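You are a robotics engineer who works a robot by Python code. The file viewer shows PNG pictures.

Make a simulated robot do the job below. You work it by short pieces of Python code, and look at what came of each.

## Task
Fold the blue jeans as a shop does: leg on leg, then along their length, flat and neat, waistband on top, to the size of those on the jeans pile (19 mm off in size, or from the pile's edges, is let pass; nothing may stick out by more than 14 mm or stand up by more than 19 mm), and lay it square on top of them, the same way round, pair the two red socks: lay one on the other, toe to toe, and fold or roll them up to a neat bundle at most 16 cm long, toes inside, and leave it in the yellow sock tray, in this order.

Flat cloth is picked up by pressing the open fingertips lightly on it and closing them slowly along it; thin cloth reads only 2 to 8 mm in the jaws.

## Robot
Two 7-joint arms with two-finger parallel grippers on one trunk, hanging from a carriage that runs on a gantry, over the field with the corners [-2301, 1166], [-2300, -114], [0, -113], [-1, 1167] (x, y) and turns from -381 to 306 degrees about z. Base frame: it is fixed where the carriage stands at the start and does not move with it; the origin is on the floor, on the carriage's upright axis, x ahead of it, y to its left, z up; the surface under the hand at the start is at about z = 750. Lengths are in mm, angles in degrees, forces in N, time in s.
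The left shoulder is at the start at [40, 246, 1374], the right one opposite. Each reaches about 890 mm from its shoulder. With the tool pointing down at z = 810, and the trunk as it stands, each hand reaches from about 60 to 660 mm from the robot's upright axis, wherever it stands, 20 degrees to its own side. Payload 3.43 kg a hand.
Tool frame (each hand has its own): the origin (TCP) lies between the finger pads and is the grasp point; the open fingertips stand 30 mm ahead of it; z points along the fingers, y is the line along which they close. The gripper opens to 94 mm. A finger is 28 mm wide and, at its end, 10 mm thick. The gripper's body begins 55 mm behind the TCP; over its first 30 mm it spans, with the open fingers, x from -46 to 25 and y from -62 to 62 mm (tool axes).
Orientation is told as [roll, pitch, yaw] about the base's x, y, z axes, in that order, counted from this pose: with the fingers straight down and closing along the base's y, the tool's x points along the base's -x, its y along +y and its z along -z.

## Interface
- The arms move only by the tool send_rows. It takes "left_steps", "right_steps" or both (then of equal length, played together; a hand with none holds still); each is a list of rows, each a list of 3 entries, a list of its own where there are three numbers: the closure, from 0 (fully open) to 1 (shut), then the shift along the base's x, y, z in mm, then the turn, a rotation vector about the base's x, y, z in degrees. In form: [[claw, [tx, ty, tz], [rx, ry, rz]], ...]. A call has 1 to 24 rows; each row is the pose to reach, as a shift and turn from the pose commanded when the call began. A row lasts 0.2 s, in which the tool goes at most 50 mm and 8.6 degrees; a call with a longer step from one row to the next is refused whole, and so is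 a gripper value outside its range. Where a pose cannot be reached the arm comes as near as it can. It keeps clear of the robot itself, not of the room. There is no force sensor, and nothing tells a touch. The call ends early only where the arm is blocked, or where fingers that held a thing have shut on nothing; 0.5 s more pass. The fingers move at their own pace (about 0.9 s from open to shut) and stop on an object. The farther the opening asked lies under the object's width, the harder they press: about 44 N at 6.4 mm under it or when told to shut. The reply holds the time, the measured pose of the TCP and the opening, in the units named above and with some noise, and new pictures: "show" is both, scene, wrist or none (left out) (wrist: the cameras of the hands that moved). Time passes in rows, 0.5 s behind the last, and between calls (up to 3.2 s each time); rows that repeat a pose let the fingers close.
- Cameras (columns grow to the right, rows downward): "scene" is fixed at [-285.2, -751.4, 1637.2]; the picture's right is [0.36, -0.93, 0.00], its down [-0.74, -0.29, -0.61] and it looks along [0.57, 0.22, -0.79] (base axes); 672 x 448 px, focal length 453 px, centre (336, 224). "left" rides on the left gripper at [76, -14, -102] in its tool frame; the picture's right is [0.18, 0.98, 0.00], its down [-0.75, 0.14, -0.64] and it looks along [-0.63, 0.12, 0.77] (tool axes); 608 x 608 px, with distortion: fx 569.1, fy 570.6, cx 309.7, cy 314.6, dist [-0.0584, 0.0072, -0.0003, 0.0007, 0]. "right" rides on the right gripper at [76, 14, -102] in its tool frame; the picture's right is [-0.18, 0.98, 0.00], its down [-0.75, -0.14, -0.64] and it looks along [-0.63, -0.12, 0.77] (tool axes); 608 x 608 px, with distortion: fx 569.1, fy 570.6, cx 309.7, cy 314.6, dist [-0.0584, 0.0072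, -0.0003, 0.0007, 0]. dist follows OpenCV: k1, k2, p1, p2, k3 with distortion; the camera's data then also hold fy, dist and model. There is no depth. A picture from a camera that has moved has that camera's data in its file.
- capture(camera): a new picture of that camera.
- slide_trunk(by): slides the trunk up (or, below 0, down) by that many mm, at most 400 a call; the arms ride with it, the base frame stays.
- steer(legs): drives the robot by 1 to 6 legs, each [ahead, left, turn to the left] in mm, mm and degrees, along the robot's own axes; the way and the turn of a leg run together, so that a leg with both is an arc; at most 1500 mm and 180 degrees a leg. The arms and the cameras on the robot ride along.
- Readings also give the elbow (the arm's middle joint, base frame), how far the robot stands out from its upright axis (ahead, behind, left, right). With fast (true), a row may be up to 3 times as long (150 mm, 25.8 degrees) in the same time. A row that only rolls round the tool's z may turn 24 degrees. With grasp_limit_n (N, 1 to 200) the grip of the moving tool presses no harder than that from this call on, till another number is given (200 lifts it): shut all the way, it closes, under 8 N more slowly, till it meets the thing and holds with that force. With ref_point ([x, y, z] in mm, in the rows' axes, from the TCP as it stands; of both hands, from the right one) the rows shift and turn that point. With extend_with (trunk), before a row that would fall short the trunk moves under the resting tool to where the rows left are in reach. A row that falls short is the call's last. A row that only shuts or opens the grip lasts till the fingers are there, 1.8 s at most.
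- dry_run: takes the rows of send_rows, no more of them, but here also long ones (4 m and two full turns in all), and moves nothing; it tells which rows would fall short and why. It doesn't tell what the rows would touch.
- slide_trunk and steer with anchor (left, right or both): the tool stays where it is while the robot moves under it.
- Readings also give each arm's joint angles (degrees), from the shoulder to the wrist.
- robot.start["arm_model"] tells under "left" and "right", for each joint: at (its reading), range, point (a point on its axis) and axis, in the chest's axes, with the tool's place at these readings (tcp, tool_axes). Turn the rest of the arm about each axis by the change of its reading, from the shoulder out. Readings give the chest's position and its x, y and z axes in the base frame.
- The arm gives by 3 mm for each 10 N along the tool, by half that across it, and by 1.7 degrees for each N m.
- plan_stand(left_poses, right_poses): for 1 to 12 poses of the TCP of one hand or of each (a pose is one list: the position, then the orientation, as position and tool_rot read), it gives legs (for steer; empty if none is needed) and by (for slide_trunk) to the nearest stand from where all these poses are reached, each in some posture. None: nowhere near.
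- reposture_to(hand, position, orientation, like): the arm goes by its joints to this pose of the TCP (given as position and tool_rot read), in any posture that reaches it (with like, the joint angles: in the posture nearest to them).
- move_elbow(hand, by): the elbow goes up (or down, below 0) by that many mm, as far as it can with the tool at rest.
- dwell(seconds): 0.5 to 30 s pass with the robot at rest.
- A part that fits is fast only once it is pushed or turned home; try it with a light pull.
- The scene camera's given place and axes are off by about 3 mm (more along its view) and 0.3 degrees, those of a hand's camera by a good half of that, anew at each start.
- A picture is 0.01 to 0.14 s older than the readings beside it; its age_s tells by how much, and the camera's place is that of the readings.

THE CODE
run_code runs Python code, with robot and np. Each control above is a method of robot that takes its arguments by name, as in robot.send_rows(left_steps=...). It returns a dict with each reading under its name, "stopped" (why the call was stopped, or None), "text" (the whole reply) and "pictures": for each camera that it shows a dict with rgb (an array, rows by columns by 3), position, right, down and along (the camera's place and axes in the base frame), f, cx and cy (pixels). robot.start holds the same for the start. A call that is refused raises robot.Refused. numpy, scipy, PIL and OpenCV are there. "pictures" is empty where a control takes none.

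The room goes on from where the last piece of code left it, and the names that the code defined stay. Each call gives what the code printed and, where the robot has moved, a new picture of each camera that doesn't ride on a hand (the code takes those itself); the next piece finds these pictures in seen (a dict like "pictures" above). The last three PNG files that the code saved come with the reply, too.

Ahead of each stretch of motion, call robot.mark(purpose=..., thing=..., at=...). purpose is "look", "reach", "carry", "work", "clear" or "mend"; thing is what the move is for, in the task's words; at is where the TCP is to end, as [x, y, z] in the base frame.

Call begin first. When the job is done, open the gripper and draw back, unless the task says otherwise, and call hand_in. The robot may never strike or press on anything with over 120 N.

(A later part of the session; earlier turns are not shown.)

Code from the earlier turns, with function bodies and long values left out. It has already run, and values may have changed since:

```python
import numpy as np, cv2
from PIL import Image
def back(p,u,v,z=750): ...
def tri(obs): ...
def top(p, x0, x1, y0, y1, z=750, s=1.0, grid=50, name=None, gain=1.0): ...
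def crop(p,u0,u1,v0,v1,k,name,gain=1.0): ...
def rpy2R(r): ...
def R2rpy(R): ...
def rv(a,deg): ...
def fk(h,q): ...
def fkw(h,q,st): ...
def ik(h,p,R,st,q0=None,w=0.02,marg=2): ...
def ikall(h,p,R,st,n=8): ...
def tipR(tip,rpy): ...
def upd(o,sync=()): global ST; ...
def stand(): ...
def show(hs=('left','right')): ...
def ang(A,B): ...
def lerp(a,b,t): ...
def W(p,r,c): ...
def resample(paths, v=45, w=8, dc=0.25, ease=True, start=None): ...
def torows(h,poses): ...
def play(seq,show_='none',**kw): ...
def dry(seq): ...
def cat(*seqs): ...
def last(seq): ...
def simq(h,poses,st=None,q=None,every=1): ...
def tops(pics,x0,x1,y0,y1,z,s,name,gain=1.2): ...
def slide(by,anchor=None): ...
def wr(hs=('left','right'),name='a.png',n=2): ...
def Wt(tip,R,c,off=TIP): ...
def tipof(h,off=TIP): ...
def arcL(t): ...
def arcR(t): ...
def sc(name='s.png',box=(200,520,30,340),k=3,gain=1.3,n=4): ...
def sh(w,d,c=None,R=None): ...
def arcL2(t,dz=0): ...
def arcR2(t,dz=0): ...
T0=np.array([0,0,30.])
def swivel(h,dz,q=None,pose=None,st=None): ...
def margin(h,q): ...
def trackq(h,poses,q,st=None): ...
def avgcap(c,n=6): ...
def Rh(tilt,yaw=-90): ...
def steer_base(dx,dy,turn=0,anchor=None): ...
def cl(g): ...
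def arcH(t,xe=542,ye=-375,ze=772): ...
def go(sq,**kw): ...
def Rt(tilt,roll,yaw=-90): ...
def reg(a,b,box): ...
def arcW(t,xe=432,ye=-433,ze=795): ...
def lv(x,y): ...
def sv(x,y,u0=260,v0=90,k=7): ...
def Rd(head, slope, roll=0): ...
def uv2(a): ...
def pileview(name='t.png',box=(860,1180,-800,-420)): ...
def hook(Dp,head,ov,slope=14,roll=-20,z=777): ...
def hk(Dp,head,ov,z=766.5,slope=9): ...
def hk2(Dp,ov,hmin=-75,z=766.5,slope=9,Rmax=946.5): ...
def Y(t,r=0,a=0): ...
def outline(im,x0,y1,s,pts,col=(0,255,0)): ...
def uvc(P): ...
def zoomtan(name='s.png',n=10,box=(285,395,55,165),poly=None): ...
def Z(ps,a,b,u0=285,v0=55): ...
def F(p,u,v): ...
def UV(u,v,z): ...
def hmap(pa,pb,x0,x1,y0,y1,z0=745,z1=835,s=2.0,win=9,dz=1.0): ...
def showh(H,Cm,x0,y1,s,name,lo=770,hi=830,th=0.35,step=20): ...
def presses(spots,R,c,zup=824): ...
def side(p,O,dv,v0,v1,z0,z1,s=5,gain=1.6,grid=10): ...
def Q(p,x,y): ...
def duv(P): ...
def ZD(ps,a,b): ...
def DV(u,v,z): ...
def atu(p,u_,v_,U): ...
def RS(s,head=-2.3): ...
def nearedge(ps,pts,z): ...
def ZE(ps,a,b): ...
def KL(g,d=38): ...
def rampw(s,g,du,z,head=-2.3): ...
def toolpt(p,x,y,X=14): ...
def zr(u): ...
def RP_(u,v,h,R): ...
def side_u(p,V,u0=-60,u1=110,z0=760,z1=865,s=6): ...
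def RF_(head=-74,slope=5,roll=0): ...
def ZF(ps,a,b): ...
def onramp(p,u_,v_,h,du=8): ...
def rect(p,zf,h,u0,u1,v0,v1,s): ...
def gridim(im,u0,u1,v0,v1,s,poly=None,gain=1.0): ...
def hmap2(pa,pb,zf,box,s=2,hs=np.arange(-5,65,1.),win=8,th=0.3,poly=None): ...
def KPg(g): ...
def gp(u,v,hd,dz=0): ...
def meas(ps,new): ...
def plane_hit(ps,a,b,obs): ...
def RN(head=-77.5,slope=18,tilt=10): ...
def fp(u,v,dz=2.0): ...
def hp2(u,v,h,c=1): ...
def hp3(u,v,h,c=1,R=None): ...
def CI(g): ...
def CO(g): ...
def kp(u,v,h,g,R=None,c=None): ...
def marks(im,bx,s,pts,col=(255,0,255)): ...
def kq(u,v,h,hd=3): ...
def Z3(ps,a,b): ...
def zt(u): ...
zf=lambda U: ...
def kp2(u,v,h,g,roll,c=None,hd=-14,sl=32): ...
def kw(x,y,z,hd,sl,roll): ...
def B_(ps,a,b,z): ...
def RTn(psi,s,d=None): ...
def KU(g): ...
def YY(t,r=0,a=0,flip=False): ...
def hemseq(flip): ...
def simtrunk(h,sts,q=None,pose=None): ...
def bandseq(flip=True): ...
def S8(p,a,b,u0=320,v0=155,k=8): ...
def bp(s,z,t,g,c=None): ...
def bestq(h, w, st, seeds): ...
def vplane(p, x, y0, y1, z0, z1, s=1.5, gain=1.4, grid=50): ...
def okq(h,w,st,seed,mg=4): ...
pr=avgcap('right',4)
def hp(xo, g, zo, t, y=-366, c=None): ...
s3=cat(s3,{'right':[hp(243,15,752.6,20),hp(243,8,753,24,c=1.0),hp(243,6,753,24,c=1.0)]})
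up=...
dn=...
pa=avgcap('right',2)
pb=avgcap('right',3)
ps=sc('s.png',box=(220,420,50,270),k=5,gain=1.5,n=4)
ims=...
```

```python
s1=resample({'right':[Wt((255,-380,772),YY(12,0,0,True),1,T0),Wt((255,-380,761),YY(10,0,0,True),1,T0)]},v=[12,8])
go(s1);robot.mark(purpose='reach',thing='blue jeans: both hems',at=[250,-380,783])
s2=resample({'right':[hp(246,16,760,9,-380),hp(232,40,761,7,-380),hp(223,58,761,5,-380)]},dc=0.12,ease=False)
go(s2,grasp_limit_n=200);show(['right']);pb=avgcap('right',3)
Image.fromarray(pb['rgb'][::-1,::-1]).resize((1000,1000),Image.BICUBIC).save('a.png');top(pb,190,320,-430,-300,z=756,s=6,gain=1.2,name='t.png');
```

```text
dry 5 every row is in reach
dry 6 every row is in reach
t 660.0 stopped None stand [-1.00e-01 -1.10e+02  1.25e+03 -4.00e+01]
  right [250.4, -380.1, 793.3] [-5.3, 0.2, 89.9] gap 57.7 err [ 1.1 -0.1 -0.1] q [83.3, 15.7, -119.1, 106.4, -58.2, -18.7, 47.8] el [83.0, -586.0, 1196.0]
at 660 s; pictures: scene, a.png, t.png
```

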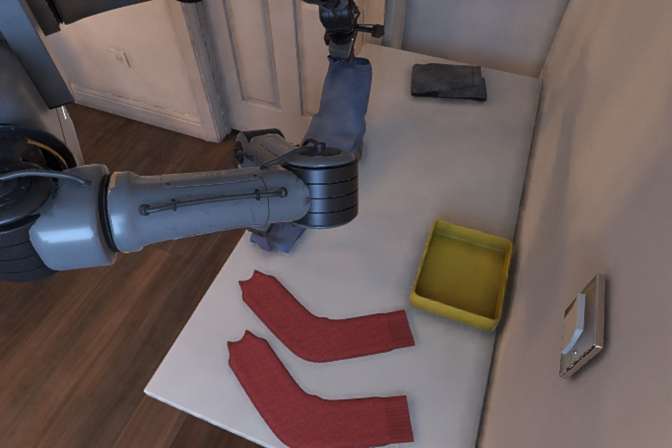

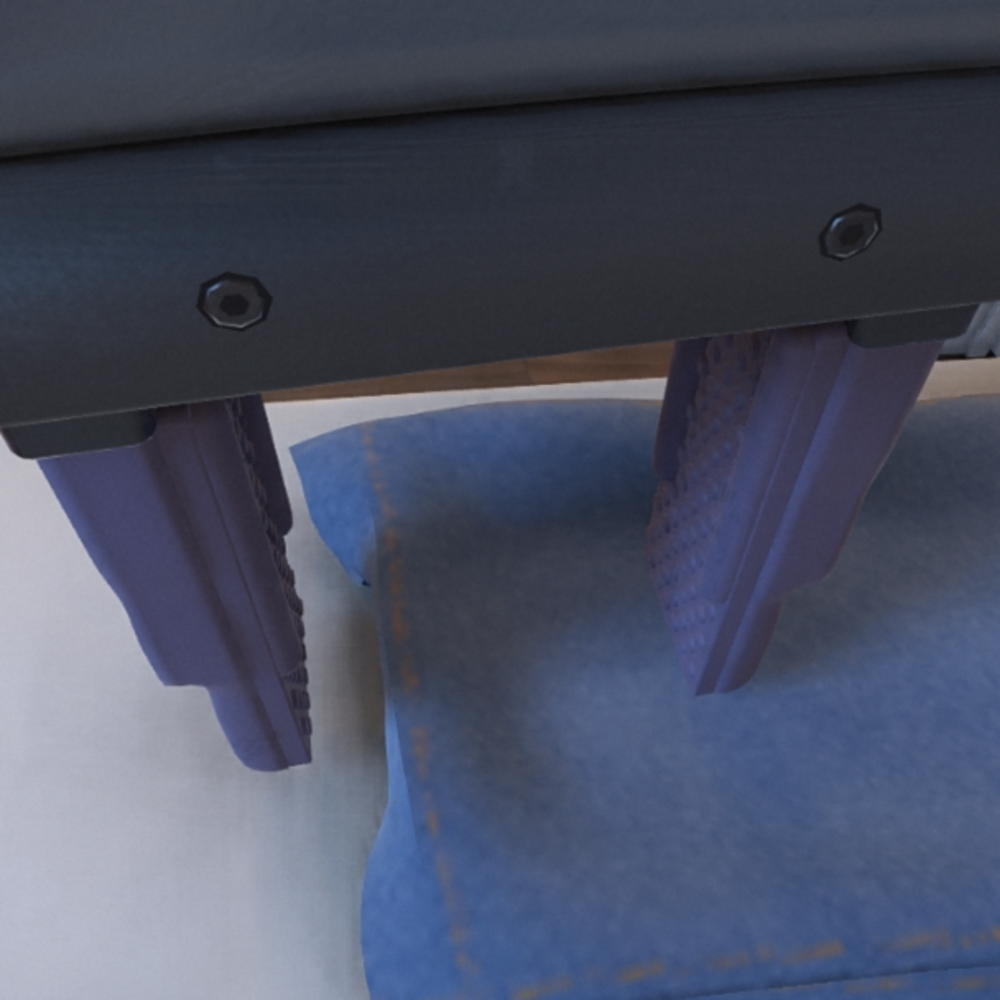

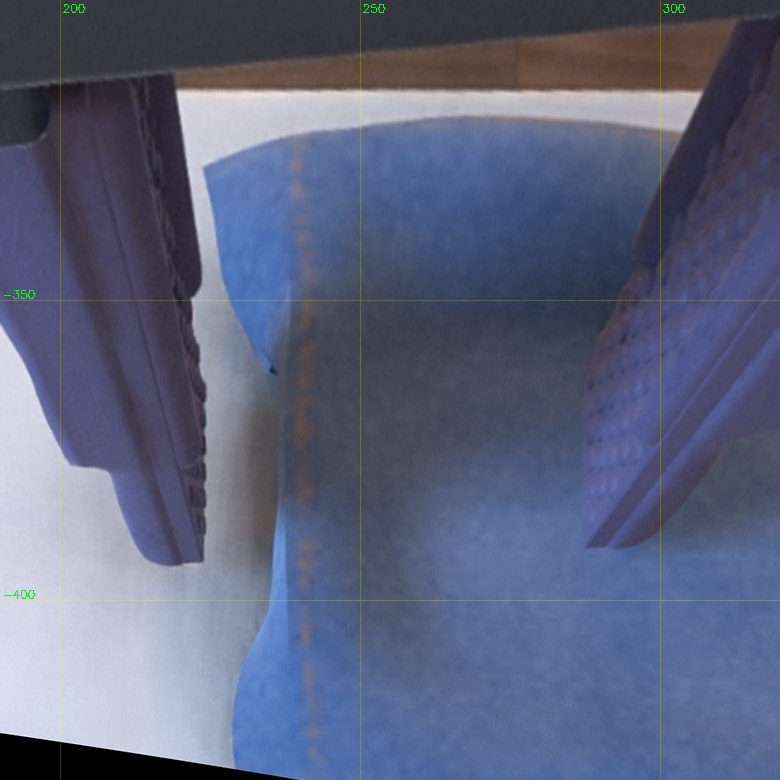

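```python
def hq(g,zo,t,c=None,xi=281,y=-379): return hp(xi-g*np.cos(np.radians(t)),g,zo,t,y,c)
s1=resample({'right':[hq(57,750.6,4.5)]},v=5)
ws=[hq(46,750.8,5.5),hq(36,751,7),hq(26,751.3,9),hq(18,751.8,12),hq(13,752.2,14)];ws.append([ws[-1][0],ws[-1][1],1.0])
s2=resample({'right':ws},dc=0.07,ease=False,start=last(s1));s2=cat(s2,{'right':[s2['right'][-1]]})
go(s1);go(s2,grasp_limit_n=14);show(['right']);pa=avgcap('right',2)
robot.mark(purpose='work',thing='blue jeans: hems folded up',at=[525,-372,820])
go(resample({'right':[Wt((285,-378,810),YY(14,0,0,True),1,T0)]},v=15));show(['right']);pb=avgcap('right',2)
Image.fromarray(np.hstack([p['rgb'][::-1,::-1][150:,50:560] for p in (pa,pb)])).resize((1530,687),Image.BICUBIC).save('a.png')
```

```text
dry 4 every row is in reach
dry 10 every row is in reach
t 665.6 stopped None stand [-1.0000e-01 -1.1010e+02  1.2511e+03 -4.0000e+01]
  right [268.5, -379.3, 784.0] [-14.2, 0.1, 89.7] gap 9.6 err [ 1.1 -0.3  1.1] q [81.6, 17.7, -120.9, 107.3, -49.2, -27.5, 43.4] el [72.0, -592.0, 1187.0]
dry 5 every row is in reach
t 667.2 stopped None stand [-1.0000e-01 -1.1000e+02  1.2513e+03 -4.0000e+01]
  right [278.5, -377.8, 838.8] [-14.0, 0.1, 89.7] gap 9.3 err [ 0.8  0.2 -0.3] q [87.5, 17.8, -117.0, 111.9, -55.6, -23.2, 49.4] el [76.0, -596.0, 1223.0]
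at 667 s; pictures: scene, a.png
```

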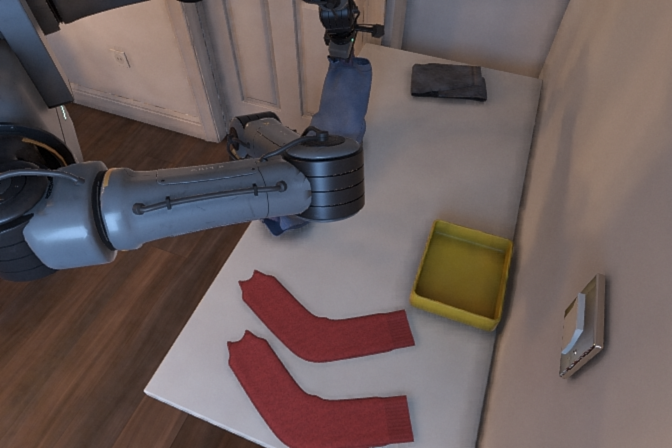

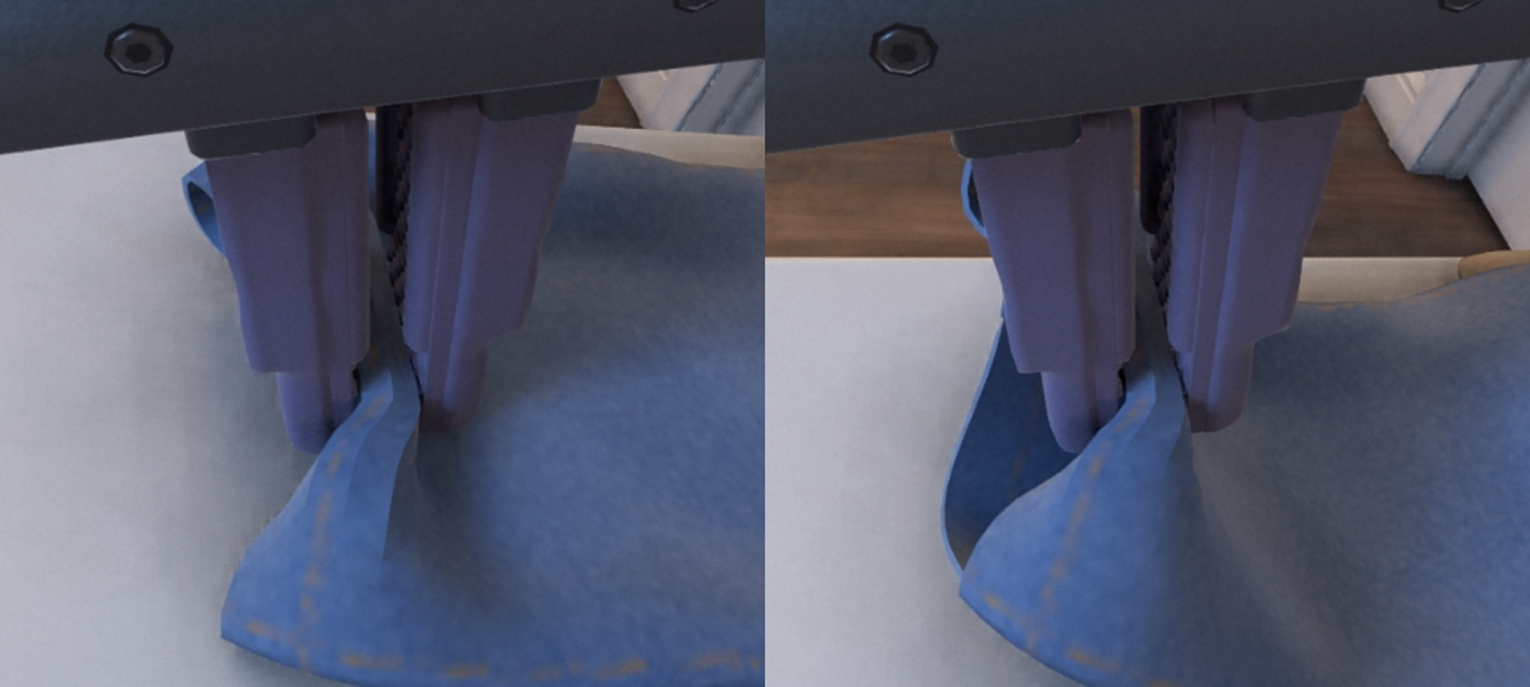

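```python
wps=[Wt((325,-372,875),YY(12,0,0,True),1,T0),Wt((425,-352,995),YY(10,0,0,True),1,T0),Wt((418,-345,980),YY(10,0,0,True),1,T0),Wt((365,-350,895),YY(10,0,0,True),1,T0)]
sq=resample({'right':wps},v=[24,24,12,20])
arc=[Wt((400,-358,892),YY(6,0,0,True),1,T0),Wt((450,-364,880),YY(4,0,0,True),1,T0),Wt((495,-368,845),YY(7,0,0,True),1,T0),Wt((518,-369,808),YY(11,0,0,True),1,T0)]
s2=resample({'right':arc},v=16,start=last(sq))
simq('right',cat(sq,s2)['right'],every=4);o=dry(cat(sq,s2))
if 'every row' in o['text']:
    go(sq);pa=avgcap('right',2);go(s2);show(['right']);pb=avgcap('right',3)
    Image.fromarray(np.hstack([p['rgb'][::-1,::-1] for p in (pa,pb)])).save('a.png')
    ps=sc('s.png',box=(220,420,50,270),k=5,gain=1.5,n=4)
    Image.fromarray(np.vstack([top(p,330,650,-420,-280,z=780,s=4,gain=1.3) for p in (pa,pb)])).save('t.png')
```

```text
right 0 [ 284. -377.  849.] 0.0 0.0 [  89.   17. -116.  112.  -57.  -21.   50.] [  78. -594. 1230.]
right 4 [ 336. -369.  924.] 0.0 0.0 [  96.   12. -109.  106.  -65.   -8.   53.] [ 104. -572. 1277.]
right 8 [ 394. -357.  994.] 0.0 0.0 [ 102.    4. -104.   94.  -70.    3.   50.] [ 131. -536. 1316.]
right 12 [ 405. -346.  998.] 0.0 0.0 [ 102.    2. -103.   91.  -70.    5.   50.] [ 141. -522. 1317.]
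right 16 [ 365. -350.  933.] 0.0 0.0 [  97.    6. -108.   99.  -66.   -4.   53.] [ 130. -545. 1281.]
right 20 [ 398. -358.  922.] 0.0 0.0 [  96.   -0. -109.   85.  -67.    3.   46.] [ 151. -518. 1274.]
right 24 [ 457. -365.  902.] 0.0 0.0 [  93.  -10. -113.   64.  -66.   10.   37.] [ 181. -466. 1257.]
right 28 [ 501. -368.  858.] 0.0 0.0 [  87.  -18. -119.   47.  -59.   12.   31.] [ 195. -428. 1219.]
right 30 [ 512. -369.  837.] 0.0 0.0 [  84.  -19. -121.   43.  -55.   12.   30.] [ 196. -417. 1202.]
dry 31 every row is in reach
dry 18 every row is in reach
dry 13 every row is in reach
t 674.5 stopped None stand [-2.0000e-01 -1.1010e+02  1.2501e+03 -4.0000e+01]
  right [512.2, -369.0, 837.7] [-11.0, 0.3, 90.0] gap 9.3 err [-0.1  0.   0.3] q [84.1, -19.4, -121.1, 42.9, -55.5, 11.3, 29.9] el [196.0, -416.0, 1202.0]
at 675 s; pictures: scene, a.png, s.png, t.png
```

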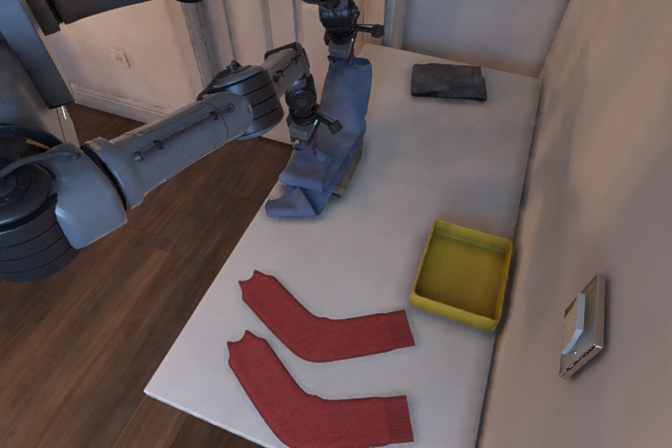

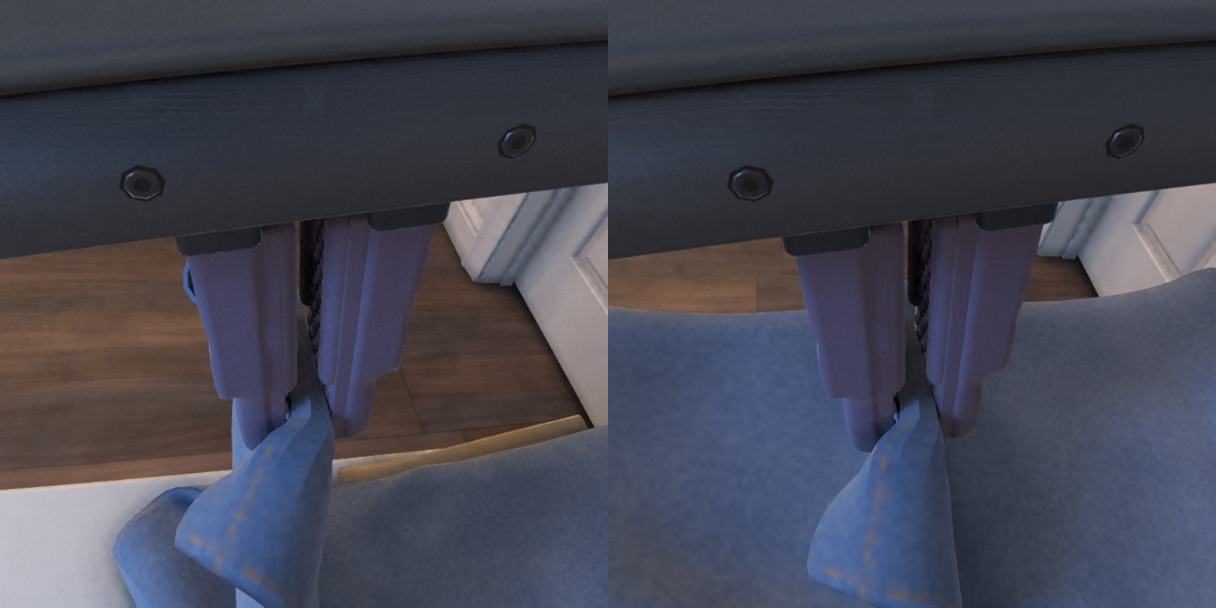

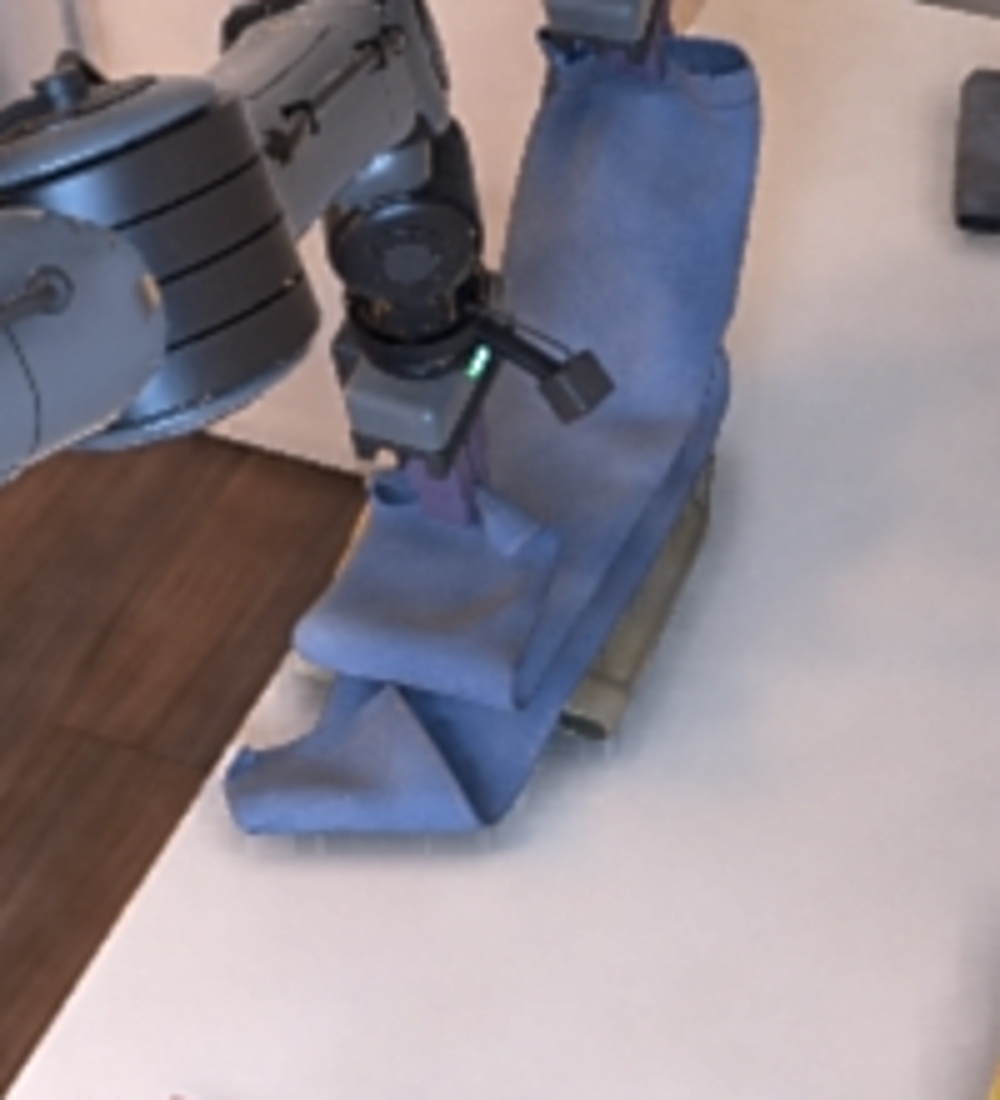

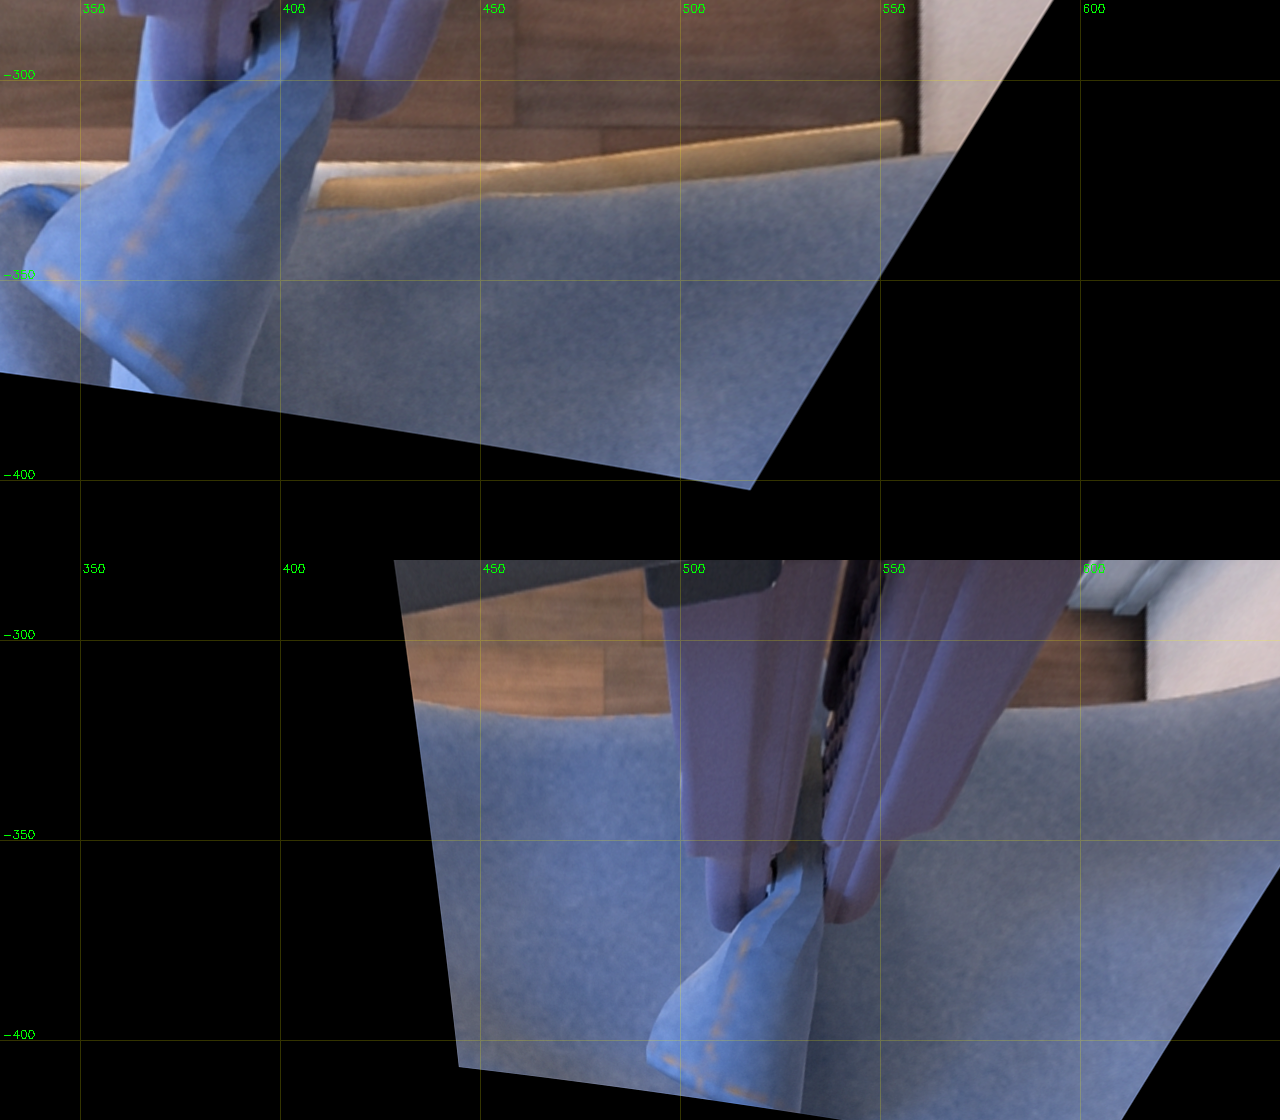

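```python
ps=avgcap('scene',8)
Image.fromarray(np.hstack([top(ps,280,600,-520,-280,z=z,s=3,gain=1.5) for z in (762,790)])).save('t.png')
```

```text
at 675 s; pictures: t.png
```

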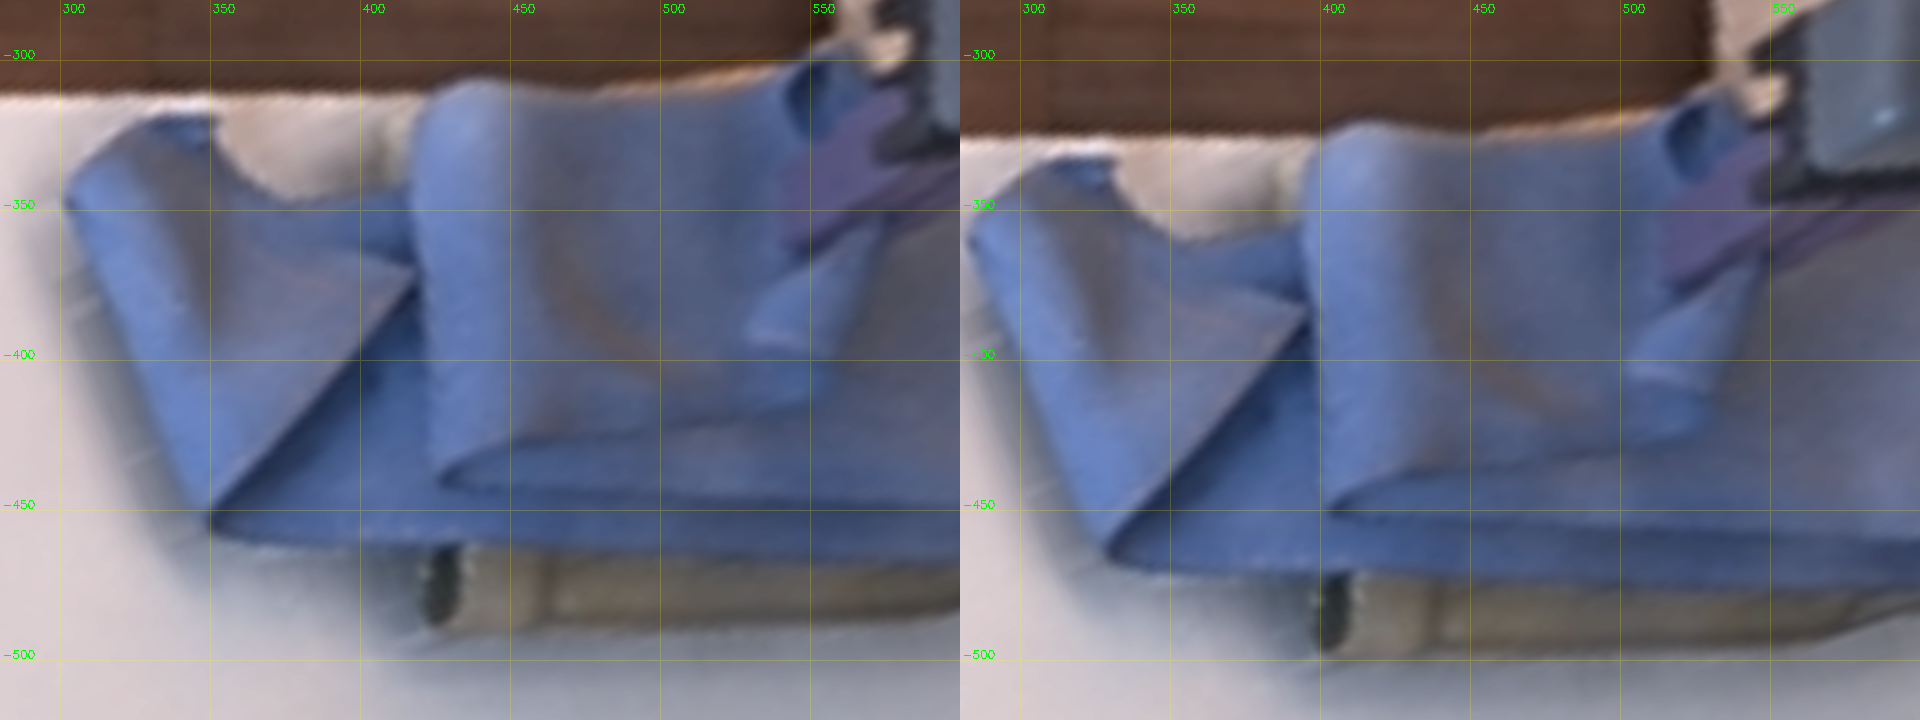

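```python
s1=resample({'right':[Wt((535,-369,798),YY(15,0,0,True),1,T0),Wt((541,-369,790),YY(18,0,0,True),1,T0)]},v=10)
s2=resample({'right':[hp(536,18,788,19,-369),hp(533,44,788,22,-369)]},dc=0.1,ease=False,start=last(s1))
go(s1);go(s2,grasp_limit_n=200);show(['right']);pb=avgcap('right',3)
Image.fromarray(pb['rgb'][::-1,::-1]).resize((1000,1000),Image.BICUBIC).save('a.png')
ps=sc('s.png',box=(250,380,110,230),k=8,gain=1.5,n=6)
```

```text
dry 4 every row is in reach
dry 5 every row is in reach
t 677.6 stopped None stand [-2.0000e-01 -1.1010e+02  1.2501e+03 -4.0000e+01]
  right [542.3, -369.1, 824.7] [-21.9, -0.3, 90.0] gap 44.0 err [ 0.1 -0.1  0.6] q [81.5, -16.1, -120.0, 46.0, -44.4, 2.2, 29.8] el [189.0, -433.0, 1188.0]
at 678 s; pictures: scene, a.png, s.png
```

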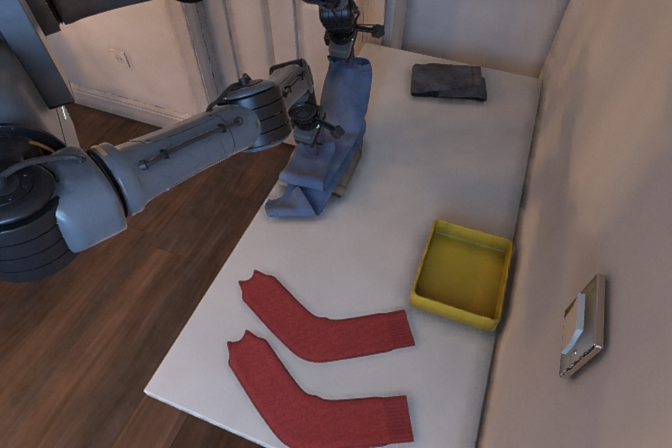

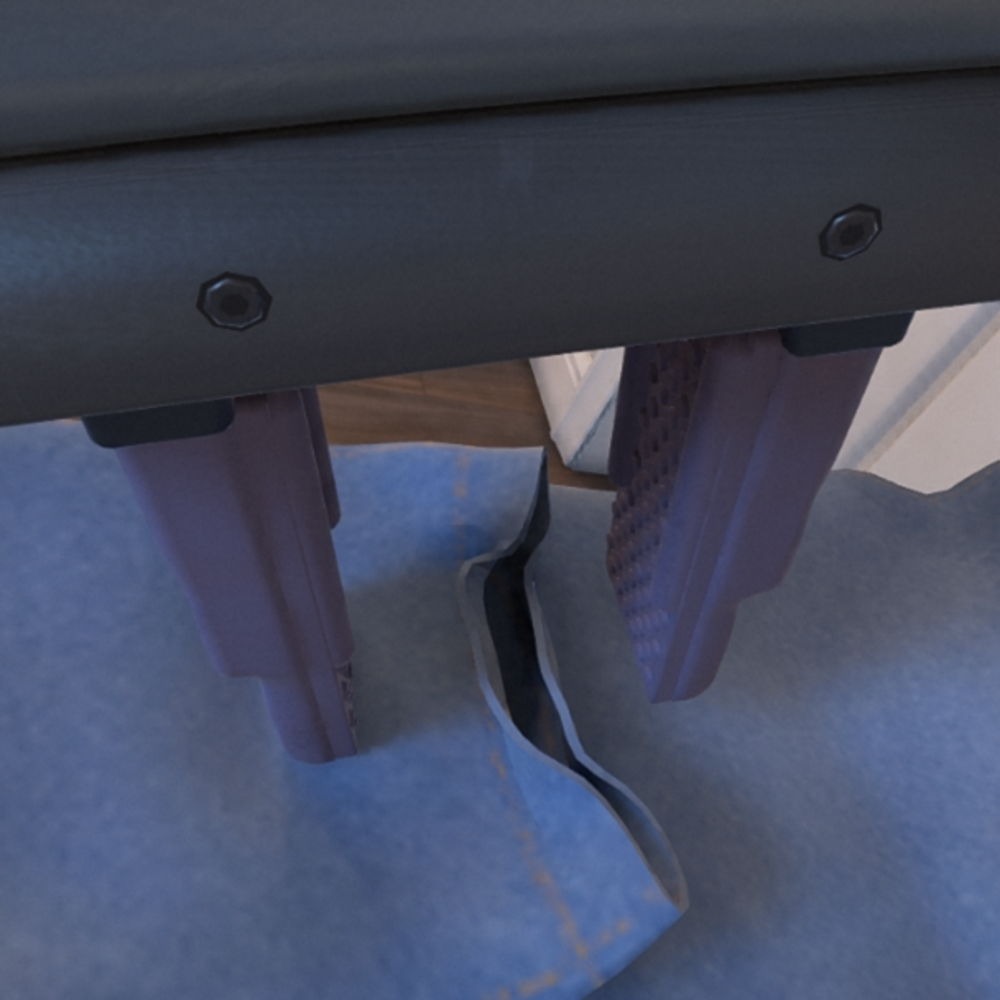

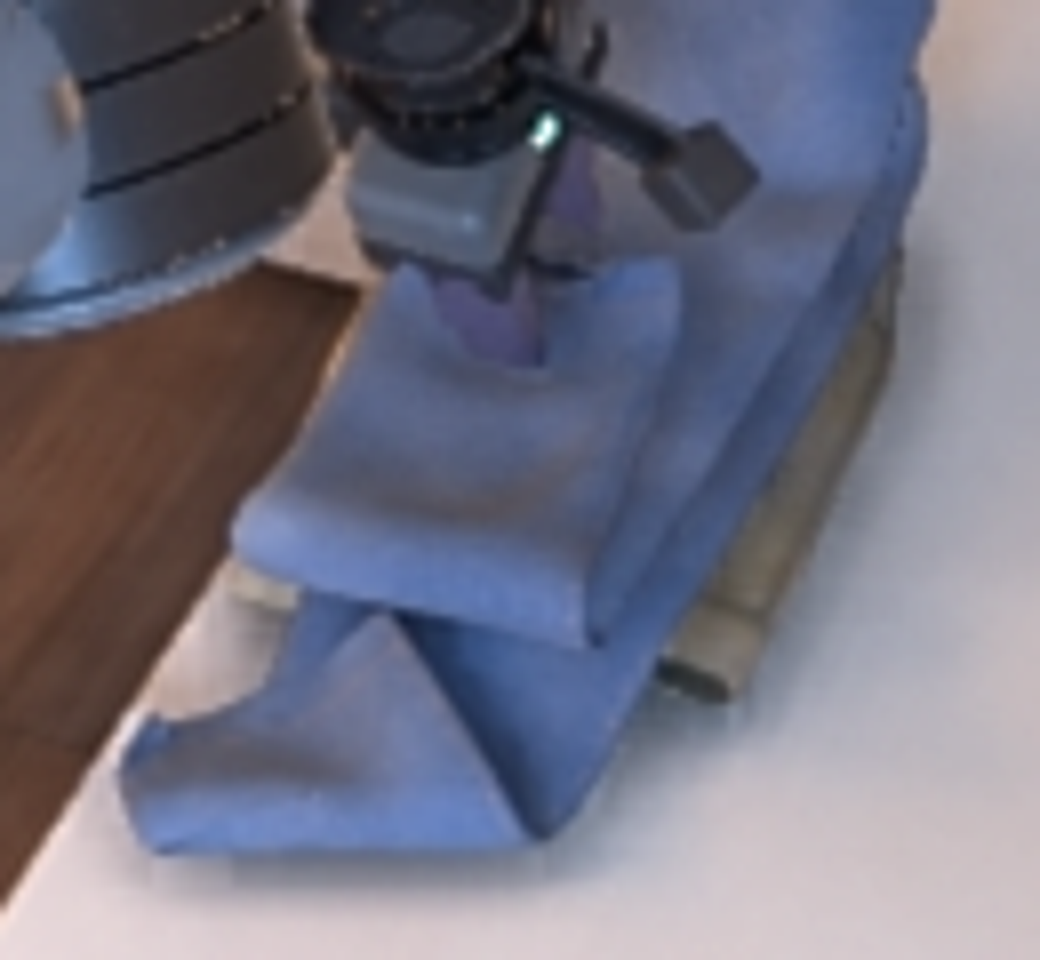

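```python
s1=resample({'right':[hp(548,44,790,23,-371),hp(566,44,787,25,-371),hp(568,44,783,25,-371),hp(568,44,782.7,25,-371),hp(566,44,810,25,-371)]},v=[10,10,5,0.3,16])
go(s1);pa=avgcap('right',2)
robot.mark(purpose='reach',thing='blue jeans: hem of the lower leg',at=[380,-345,800])
s2=resample({'right':[Wt((480,-375,850),YY(14,0,10,True),cl(50),T0),Wt((375,-385,850),YY(4,0,25,True),cl(56),T0)]},v=30)
go(s2);show(['right']);pb=avgcap('right',3)
Image.fromarray(np.hstack([p['rgb'][::-1,::-1] for p in (pa,pb)])).resize((1824,912),Image.BICUBIC).save('a.png')
pc=avgcap('scene',4)
```

```text
dry 8 every row is in reach
dry 8 every row is in reach
t 681.9 stopped None stand [-1.0000e-01 -1.1000e+02  1.2501e+03 -4.0000e+01]
  right [373.5, -386.1, 879.4] [-4.2, -0.1, 115.1] gap 55.2 err [ 0.4 -0.2 -0.5] q [95.3, 3.2, -116.8, 87.4, -59.7, 5.1, 19.8] el [138.0, -536.0, 1268.0]
at 682 s; pictures: scene, a.png
```

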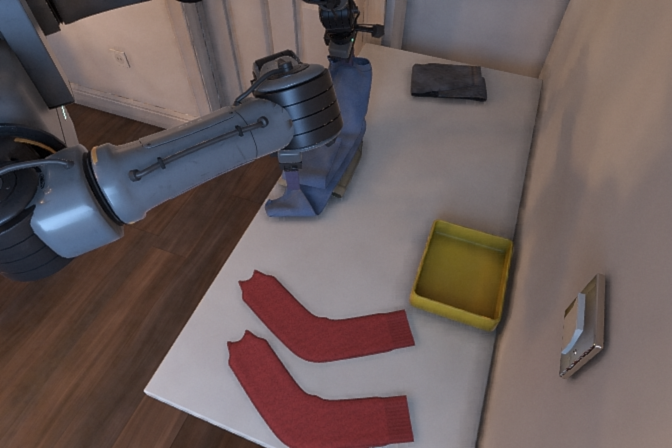

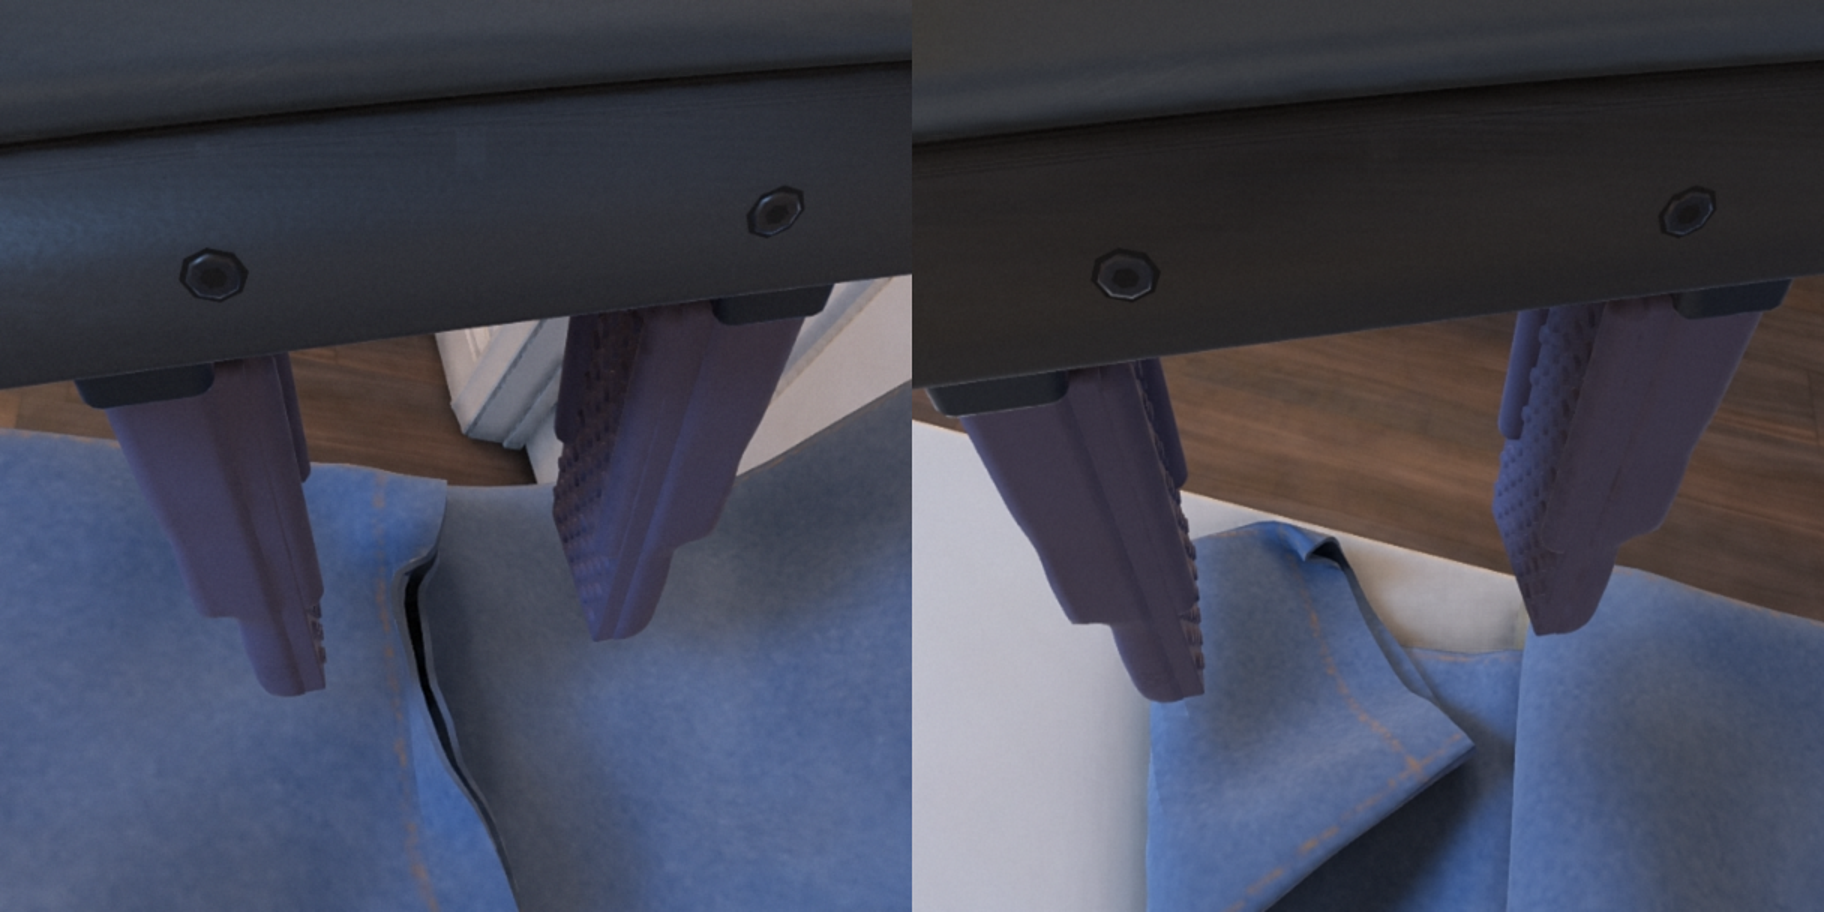

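```python
for nm,a,b in (('inner corner',(385,613),(374,497)),('outer corner',(160,718),(282,360)),('fold inner',(540,838),None)):
    if b: X,e=tri([S8(ps,*a,250,110,8),F(pb,*b)]);print(nm,X.round(1),np.round(e,1))
Image.fromarray(np.hstack([top(pb,290,440,-440,-290,z=z,s=4,gain=1.3) for z in (756,768,782)])).save('t.png')
Image.fromarray(np.clip(pb['rgb'][::-1,::-1][300:608,140:450]*1.4,0,255).astype(np.uint8)).resize((1240,1232),Image.BICUBIC).save('a.png')
```

```text
inner corner [ 408.8 -376.3  774.5] [0.3 0.3]
outer corner [ 357.2 -317.3  755.6] [1.6 1.6]
at 682 s; pictures: t.png, a.png
```

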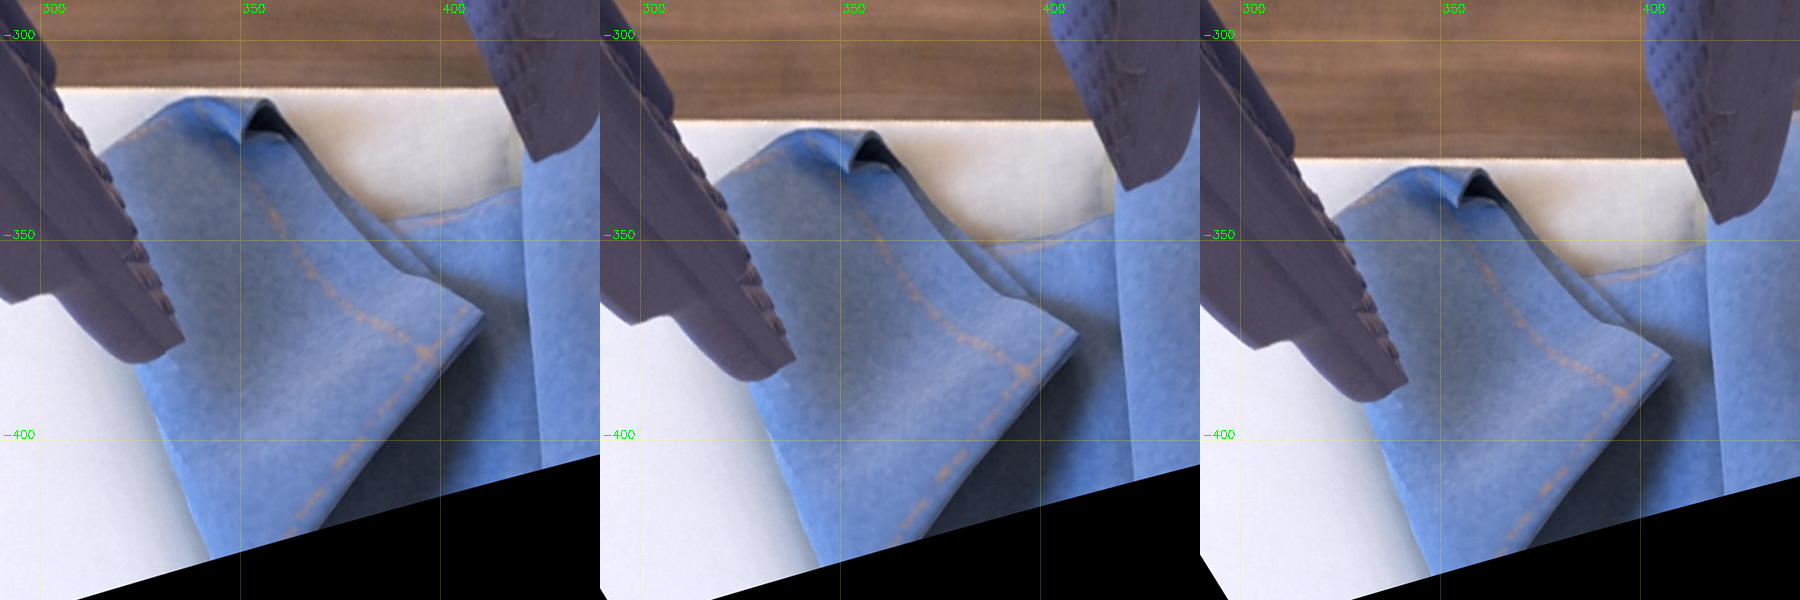

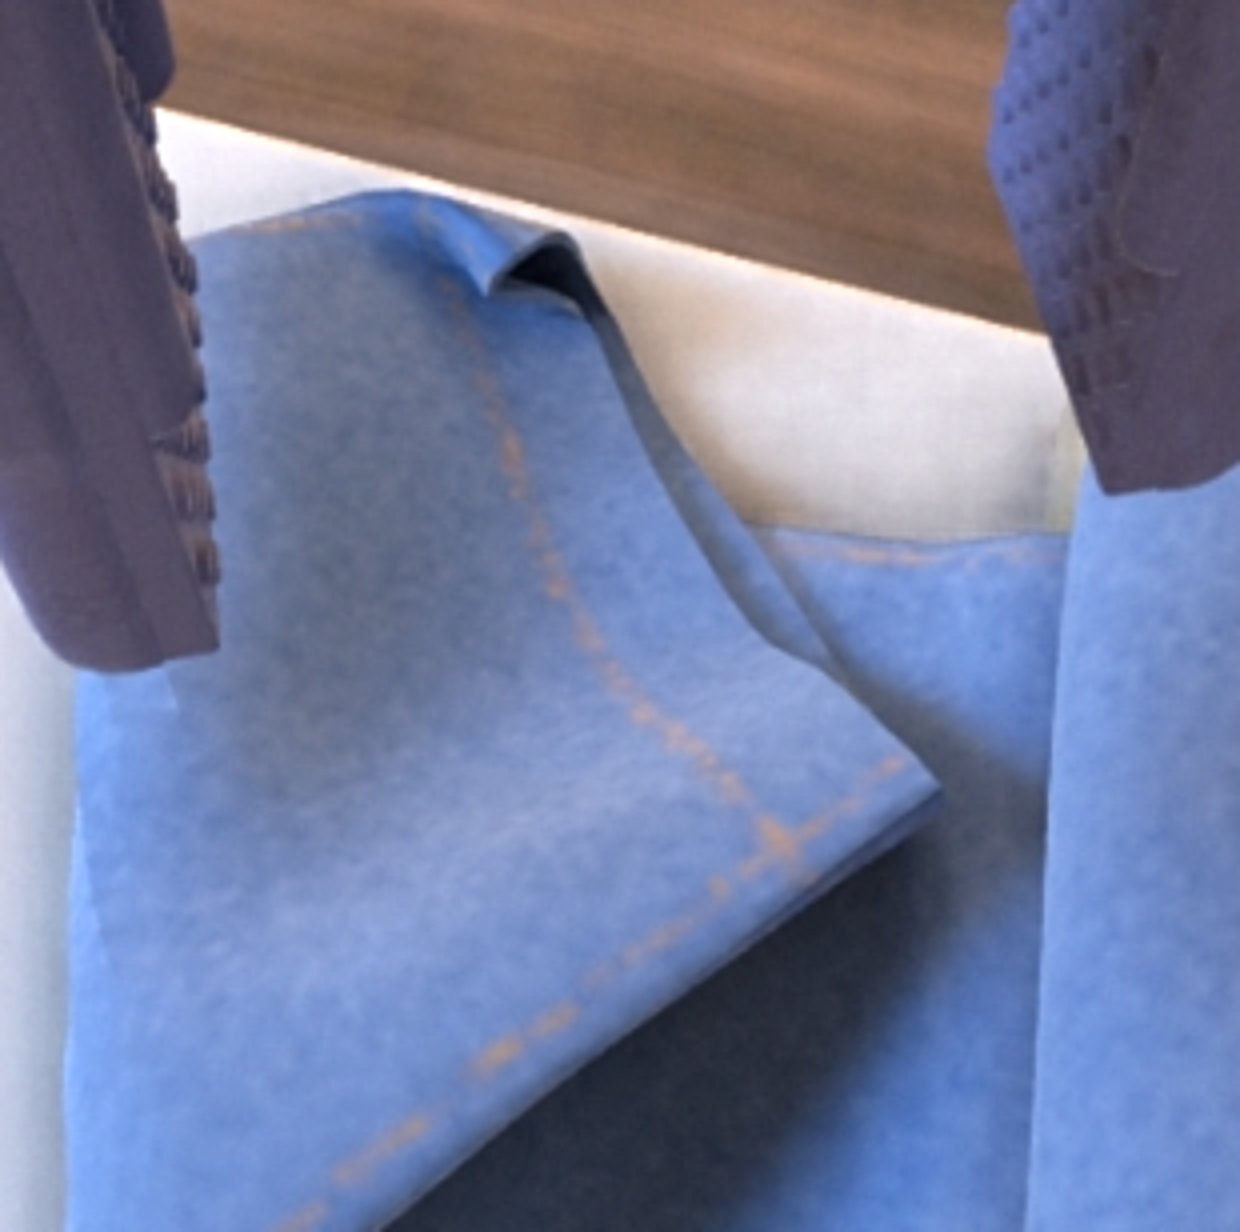

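```python
nH=np.array([np.cos(np.radians(38)),np.sin(np.radians(38)),0]);PH=np.array([371,-336,0.])
def hb(so,g,zo,t,c=None):
    # outer (+x side) pad tip at s=so, z=zo ; t>0 here = fingers lean toward the cloth
    a=np.radians(t);return Wt(PH+nH*(so-g/2*np.cos(a))+[0,0,zo+g/2*np.sin(a)],YY(-t,0,38,True),cl(g) if c is None else c,T0)
s1=resample({'right':[hb(8,46,790,6),hb(8,46,760,6),hb(8,46,750.8,6)]},v=[25,14,5])
s2=resample({'right':[hb(0,38,750.9,7),hb(-7,31,751.1,9),hb(-13,25,751.5,11)]},dc=0.06,ease=False,start=last(s1))
s3=resample({'right':[hb(-13,25,752.5,15)]},w=5,ease=False,start=last(s2));s3=cat(s3,{'right':[hb(-13,16,752.8,19),hb(-13,8,753.2,22,c=1.0),hb(-13,6,753.2,22,c=1.0)]})
o=dry(cat(s1,s2,s3))
if 'every row' in o['text']:
    go(s1);pa=avgcap('right',2);go(s2);pb=avgcap('right',2);show(['right'])
    Image.fromarray(np.hstack([p['rgb'][::-1,::-1][150:,50:560] for p in (pa,pb)])).resize((1530,687),Image.BICUBIC).save('a.png')
```

```text
dry 16 right hand would fall short: row 15, 16 (row 15: joint 2, 5 at its end (1 is at the shoulder); short by 5.0 mm and 2.0 degrees; the last pose is in reach with the trunk moved by -150.0 mm; with extend_with the robot looks for a place from which the rows are in reach)
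at 682 s; pictures: scene
```

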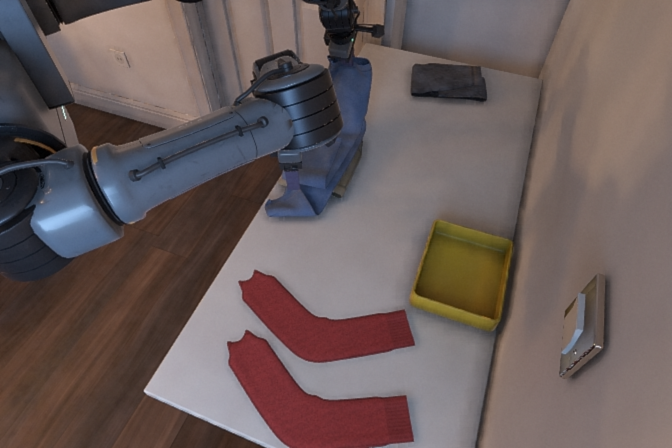

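```python
s3=resample({'right':[hb(-13,25,752.5,14)]},w=5,ease=False,start=last(s2));s3=cat(s3,{'right':[hb(-13,16,753.2,16),hb(-13,8,754,16,c=1.0),hb(-13,6,754.3,16,c=1.0)]})
o=dry(cat(s1,s2,s3))
if 'every row' in o['text']:
    go(s1);pa=avgcap('right',2);go(s2);pb=avgcap('right',2);show(['right'])
    Image.fromarray(np.hstack([p['rgb'][::-1,::-1][150:,50:560] for p in (pa,pb)])).resize((1530,687),Image.BICUBIC).save('a.png')
```

```text
dry 16 every row is in reach
dry 8 every row is in reach
dry 4 every row is in reach
t 685.5 stopped None stand [  -0.  -110.  1250.5  -40. ]
  right [356.1, -347.7, 784.1] [10.9, 0.0, 127.9] gap 22.6 err [0.5 0.3 0.8] q [83.3, -14.6, -124.4, 66.4, -68.2, 7.6, 5.7] el [186.0, -443.0, 1195.0]
at 686 s; pictures: scene, a.png
```

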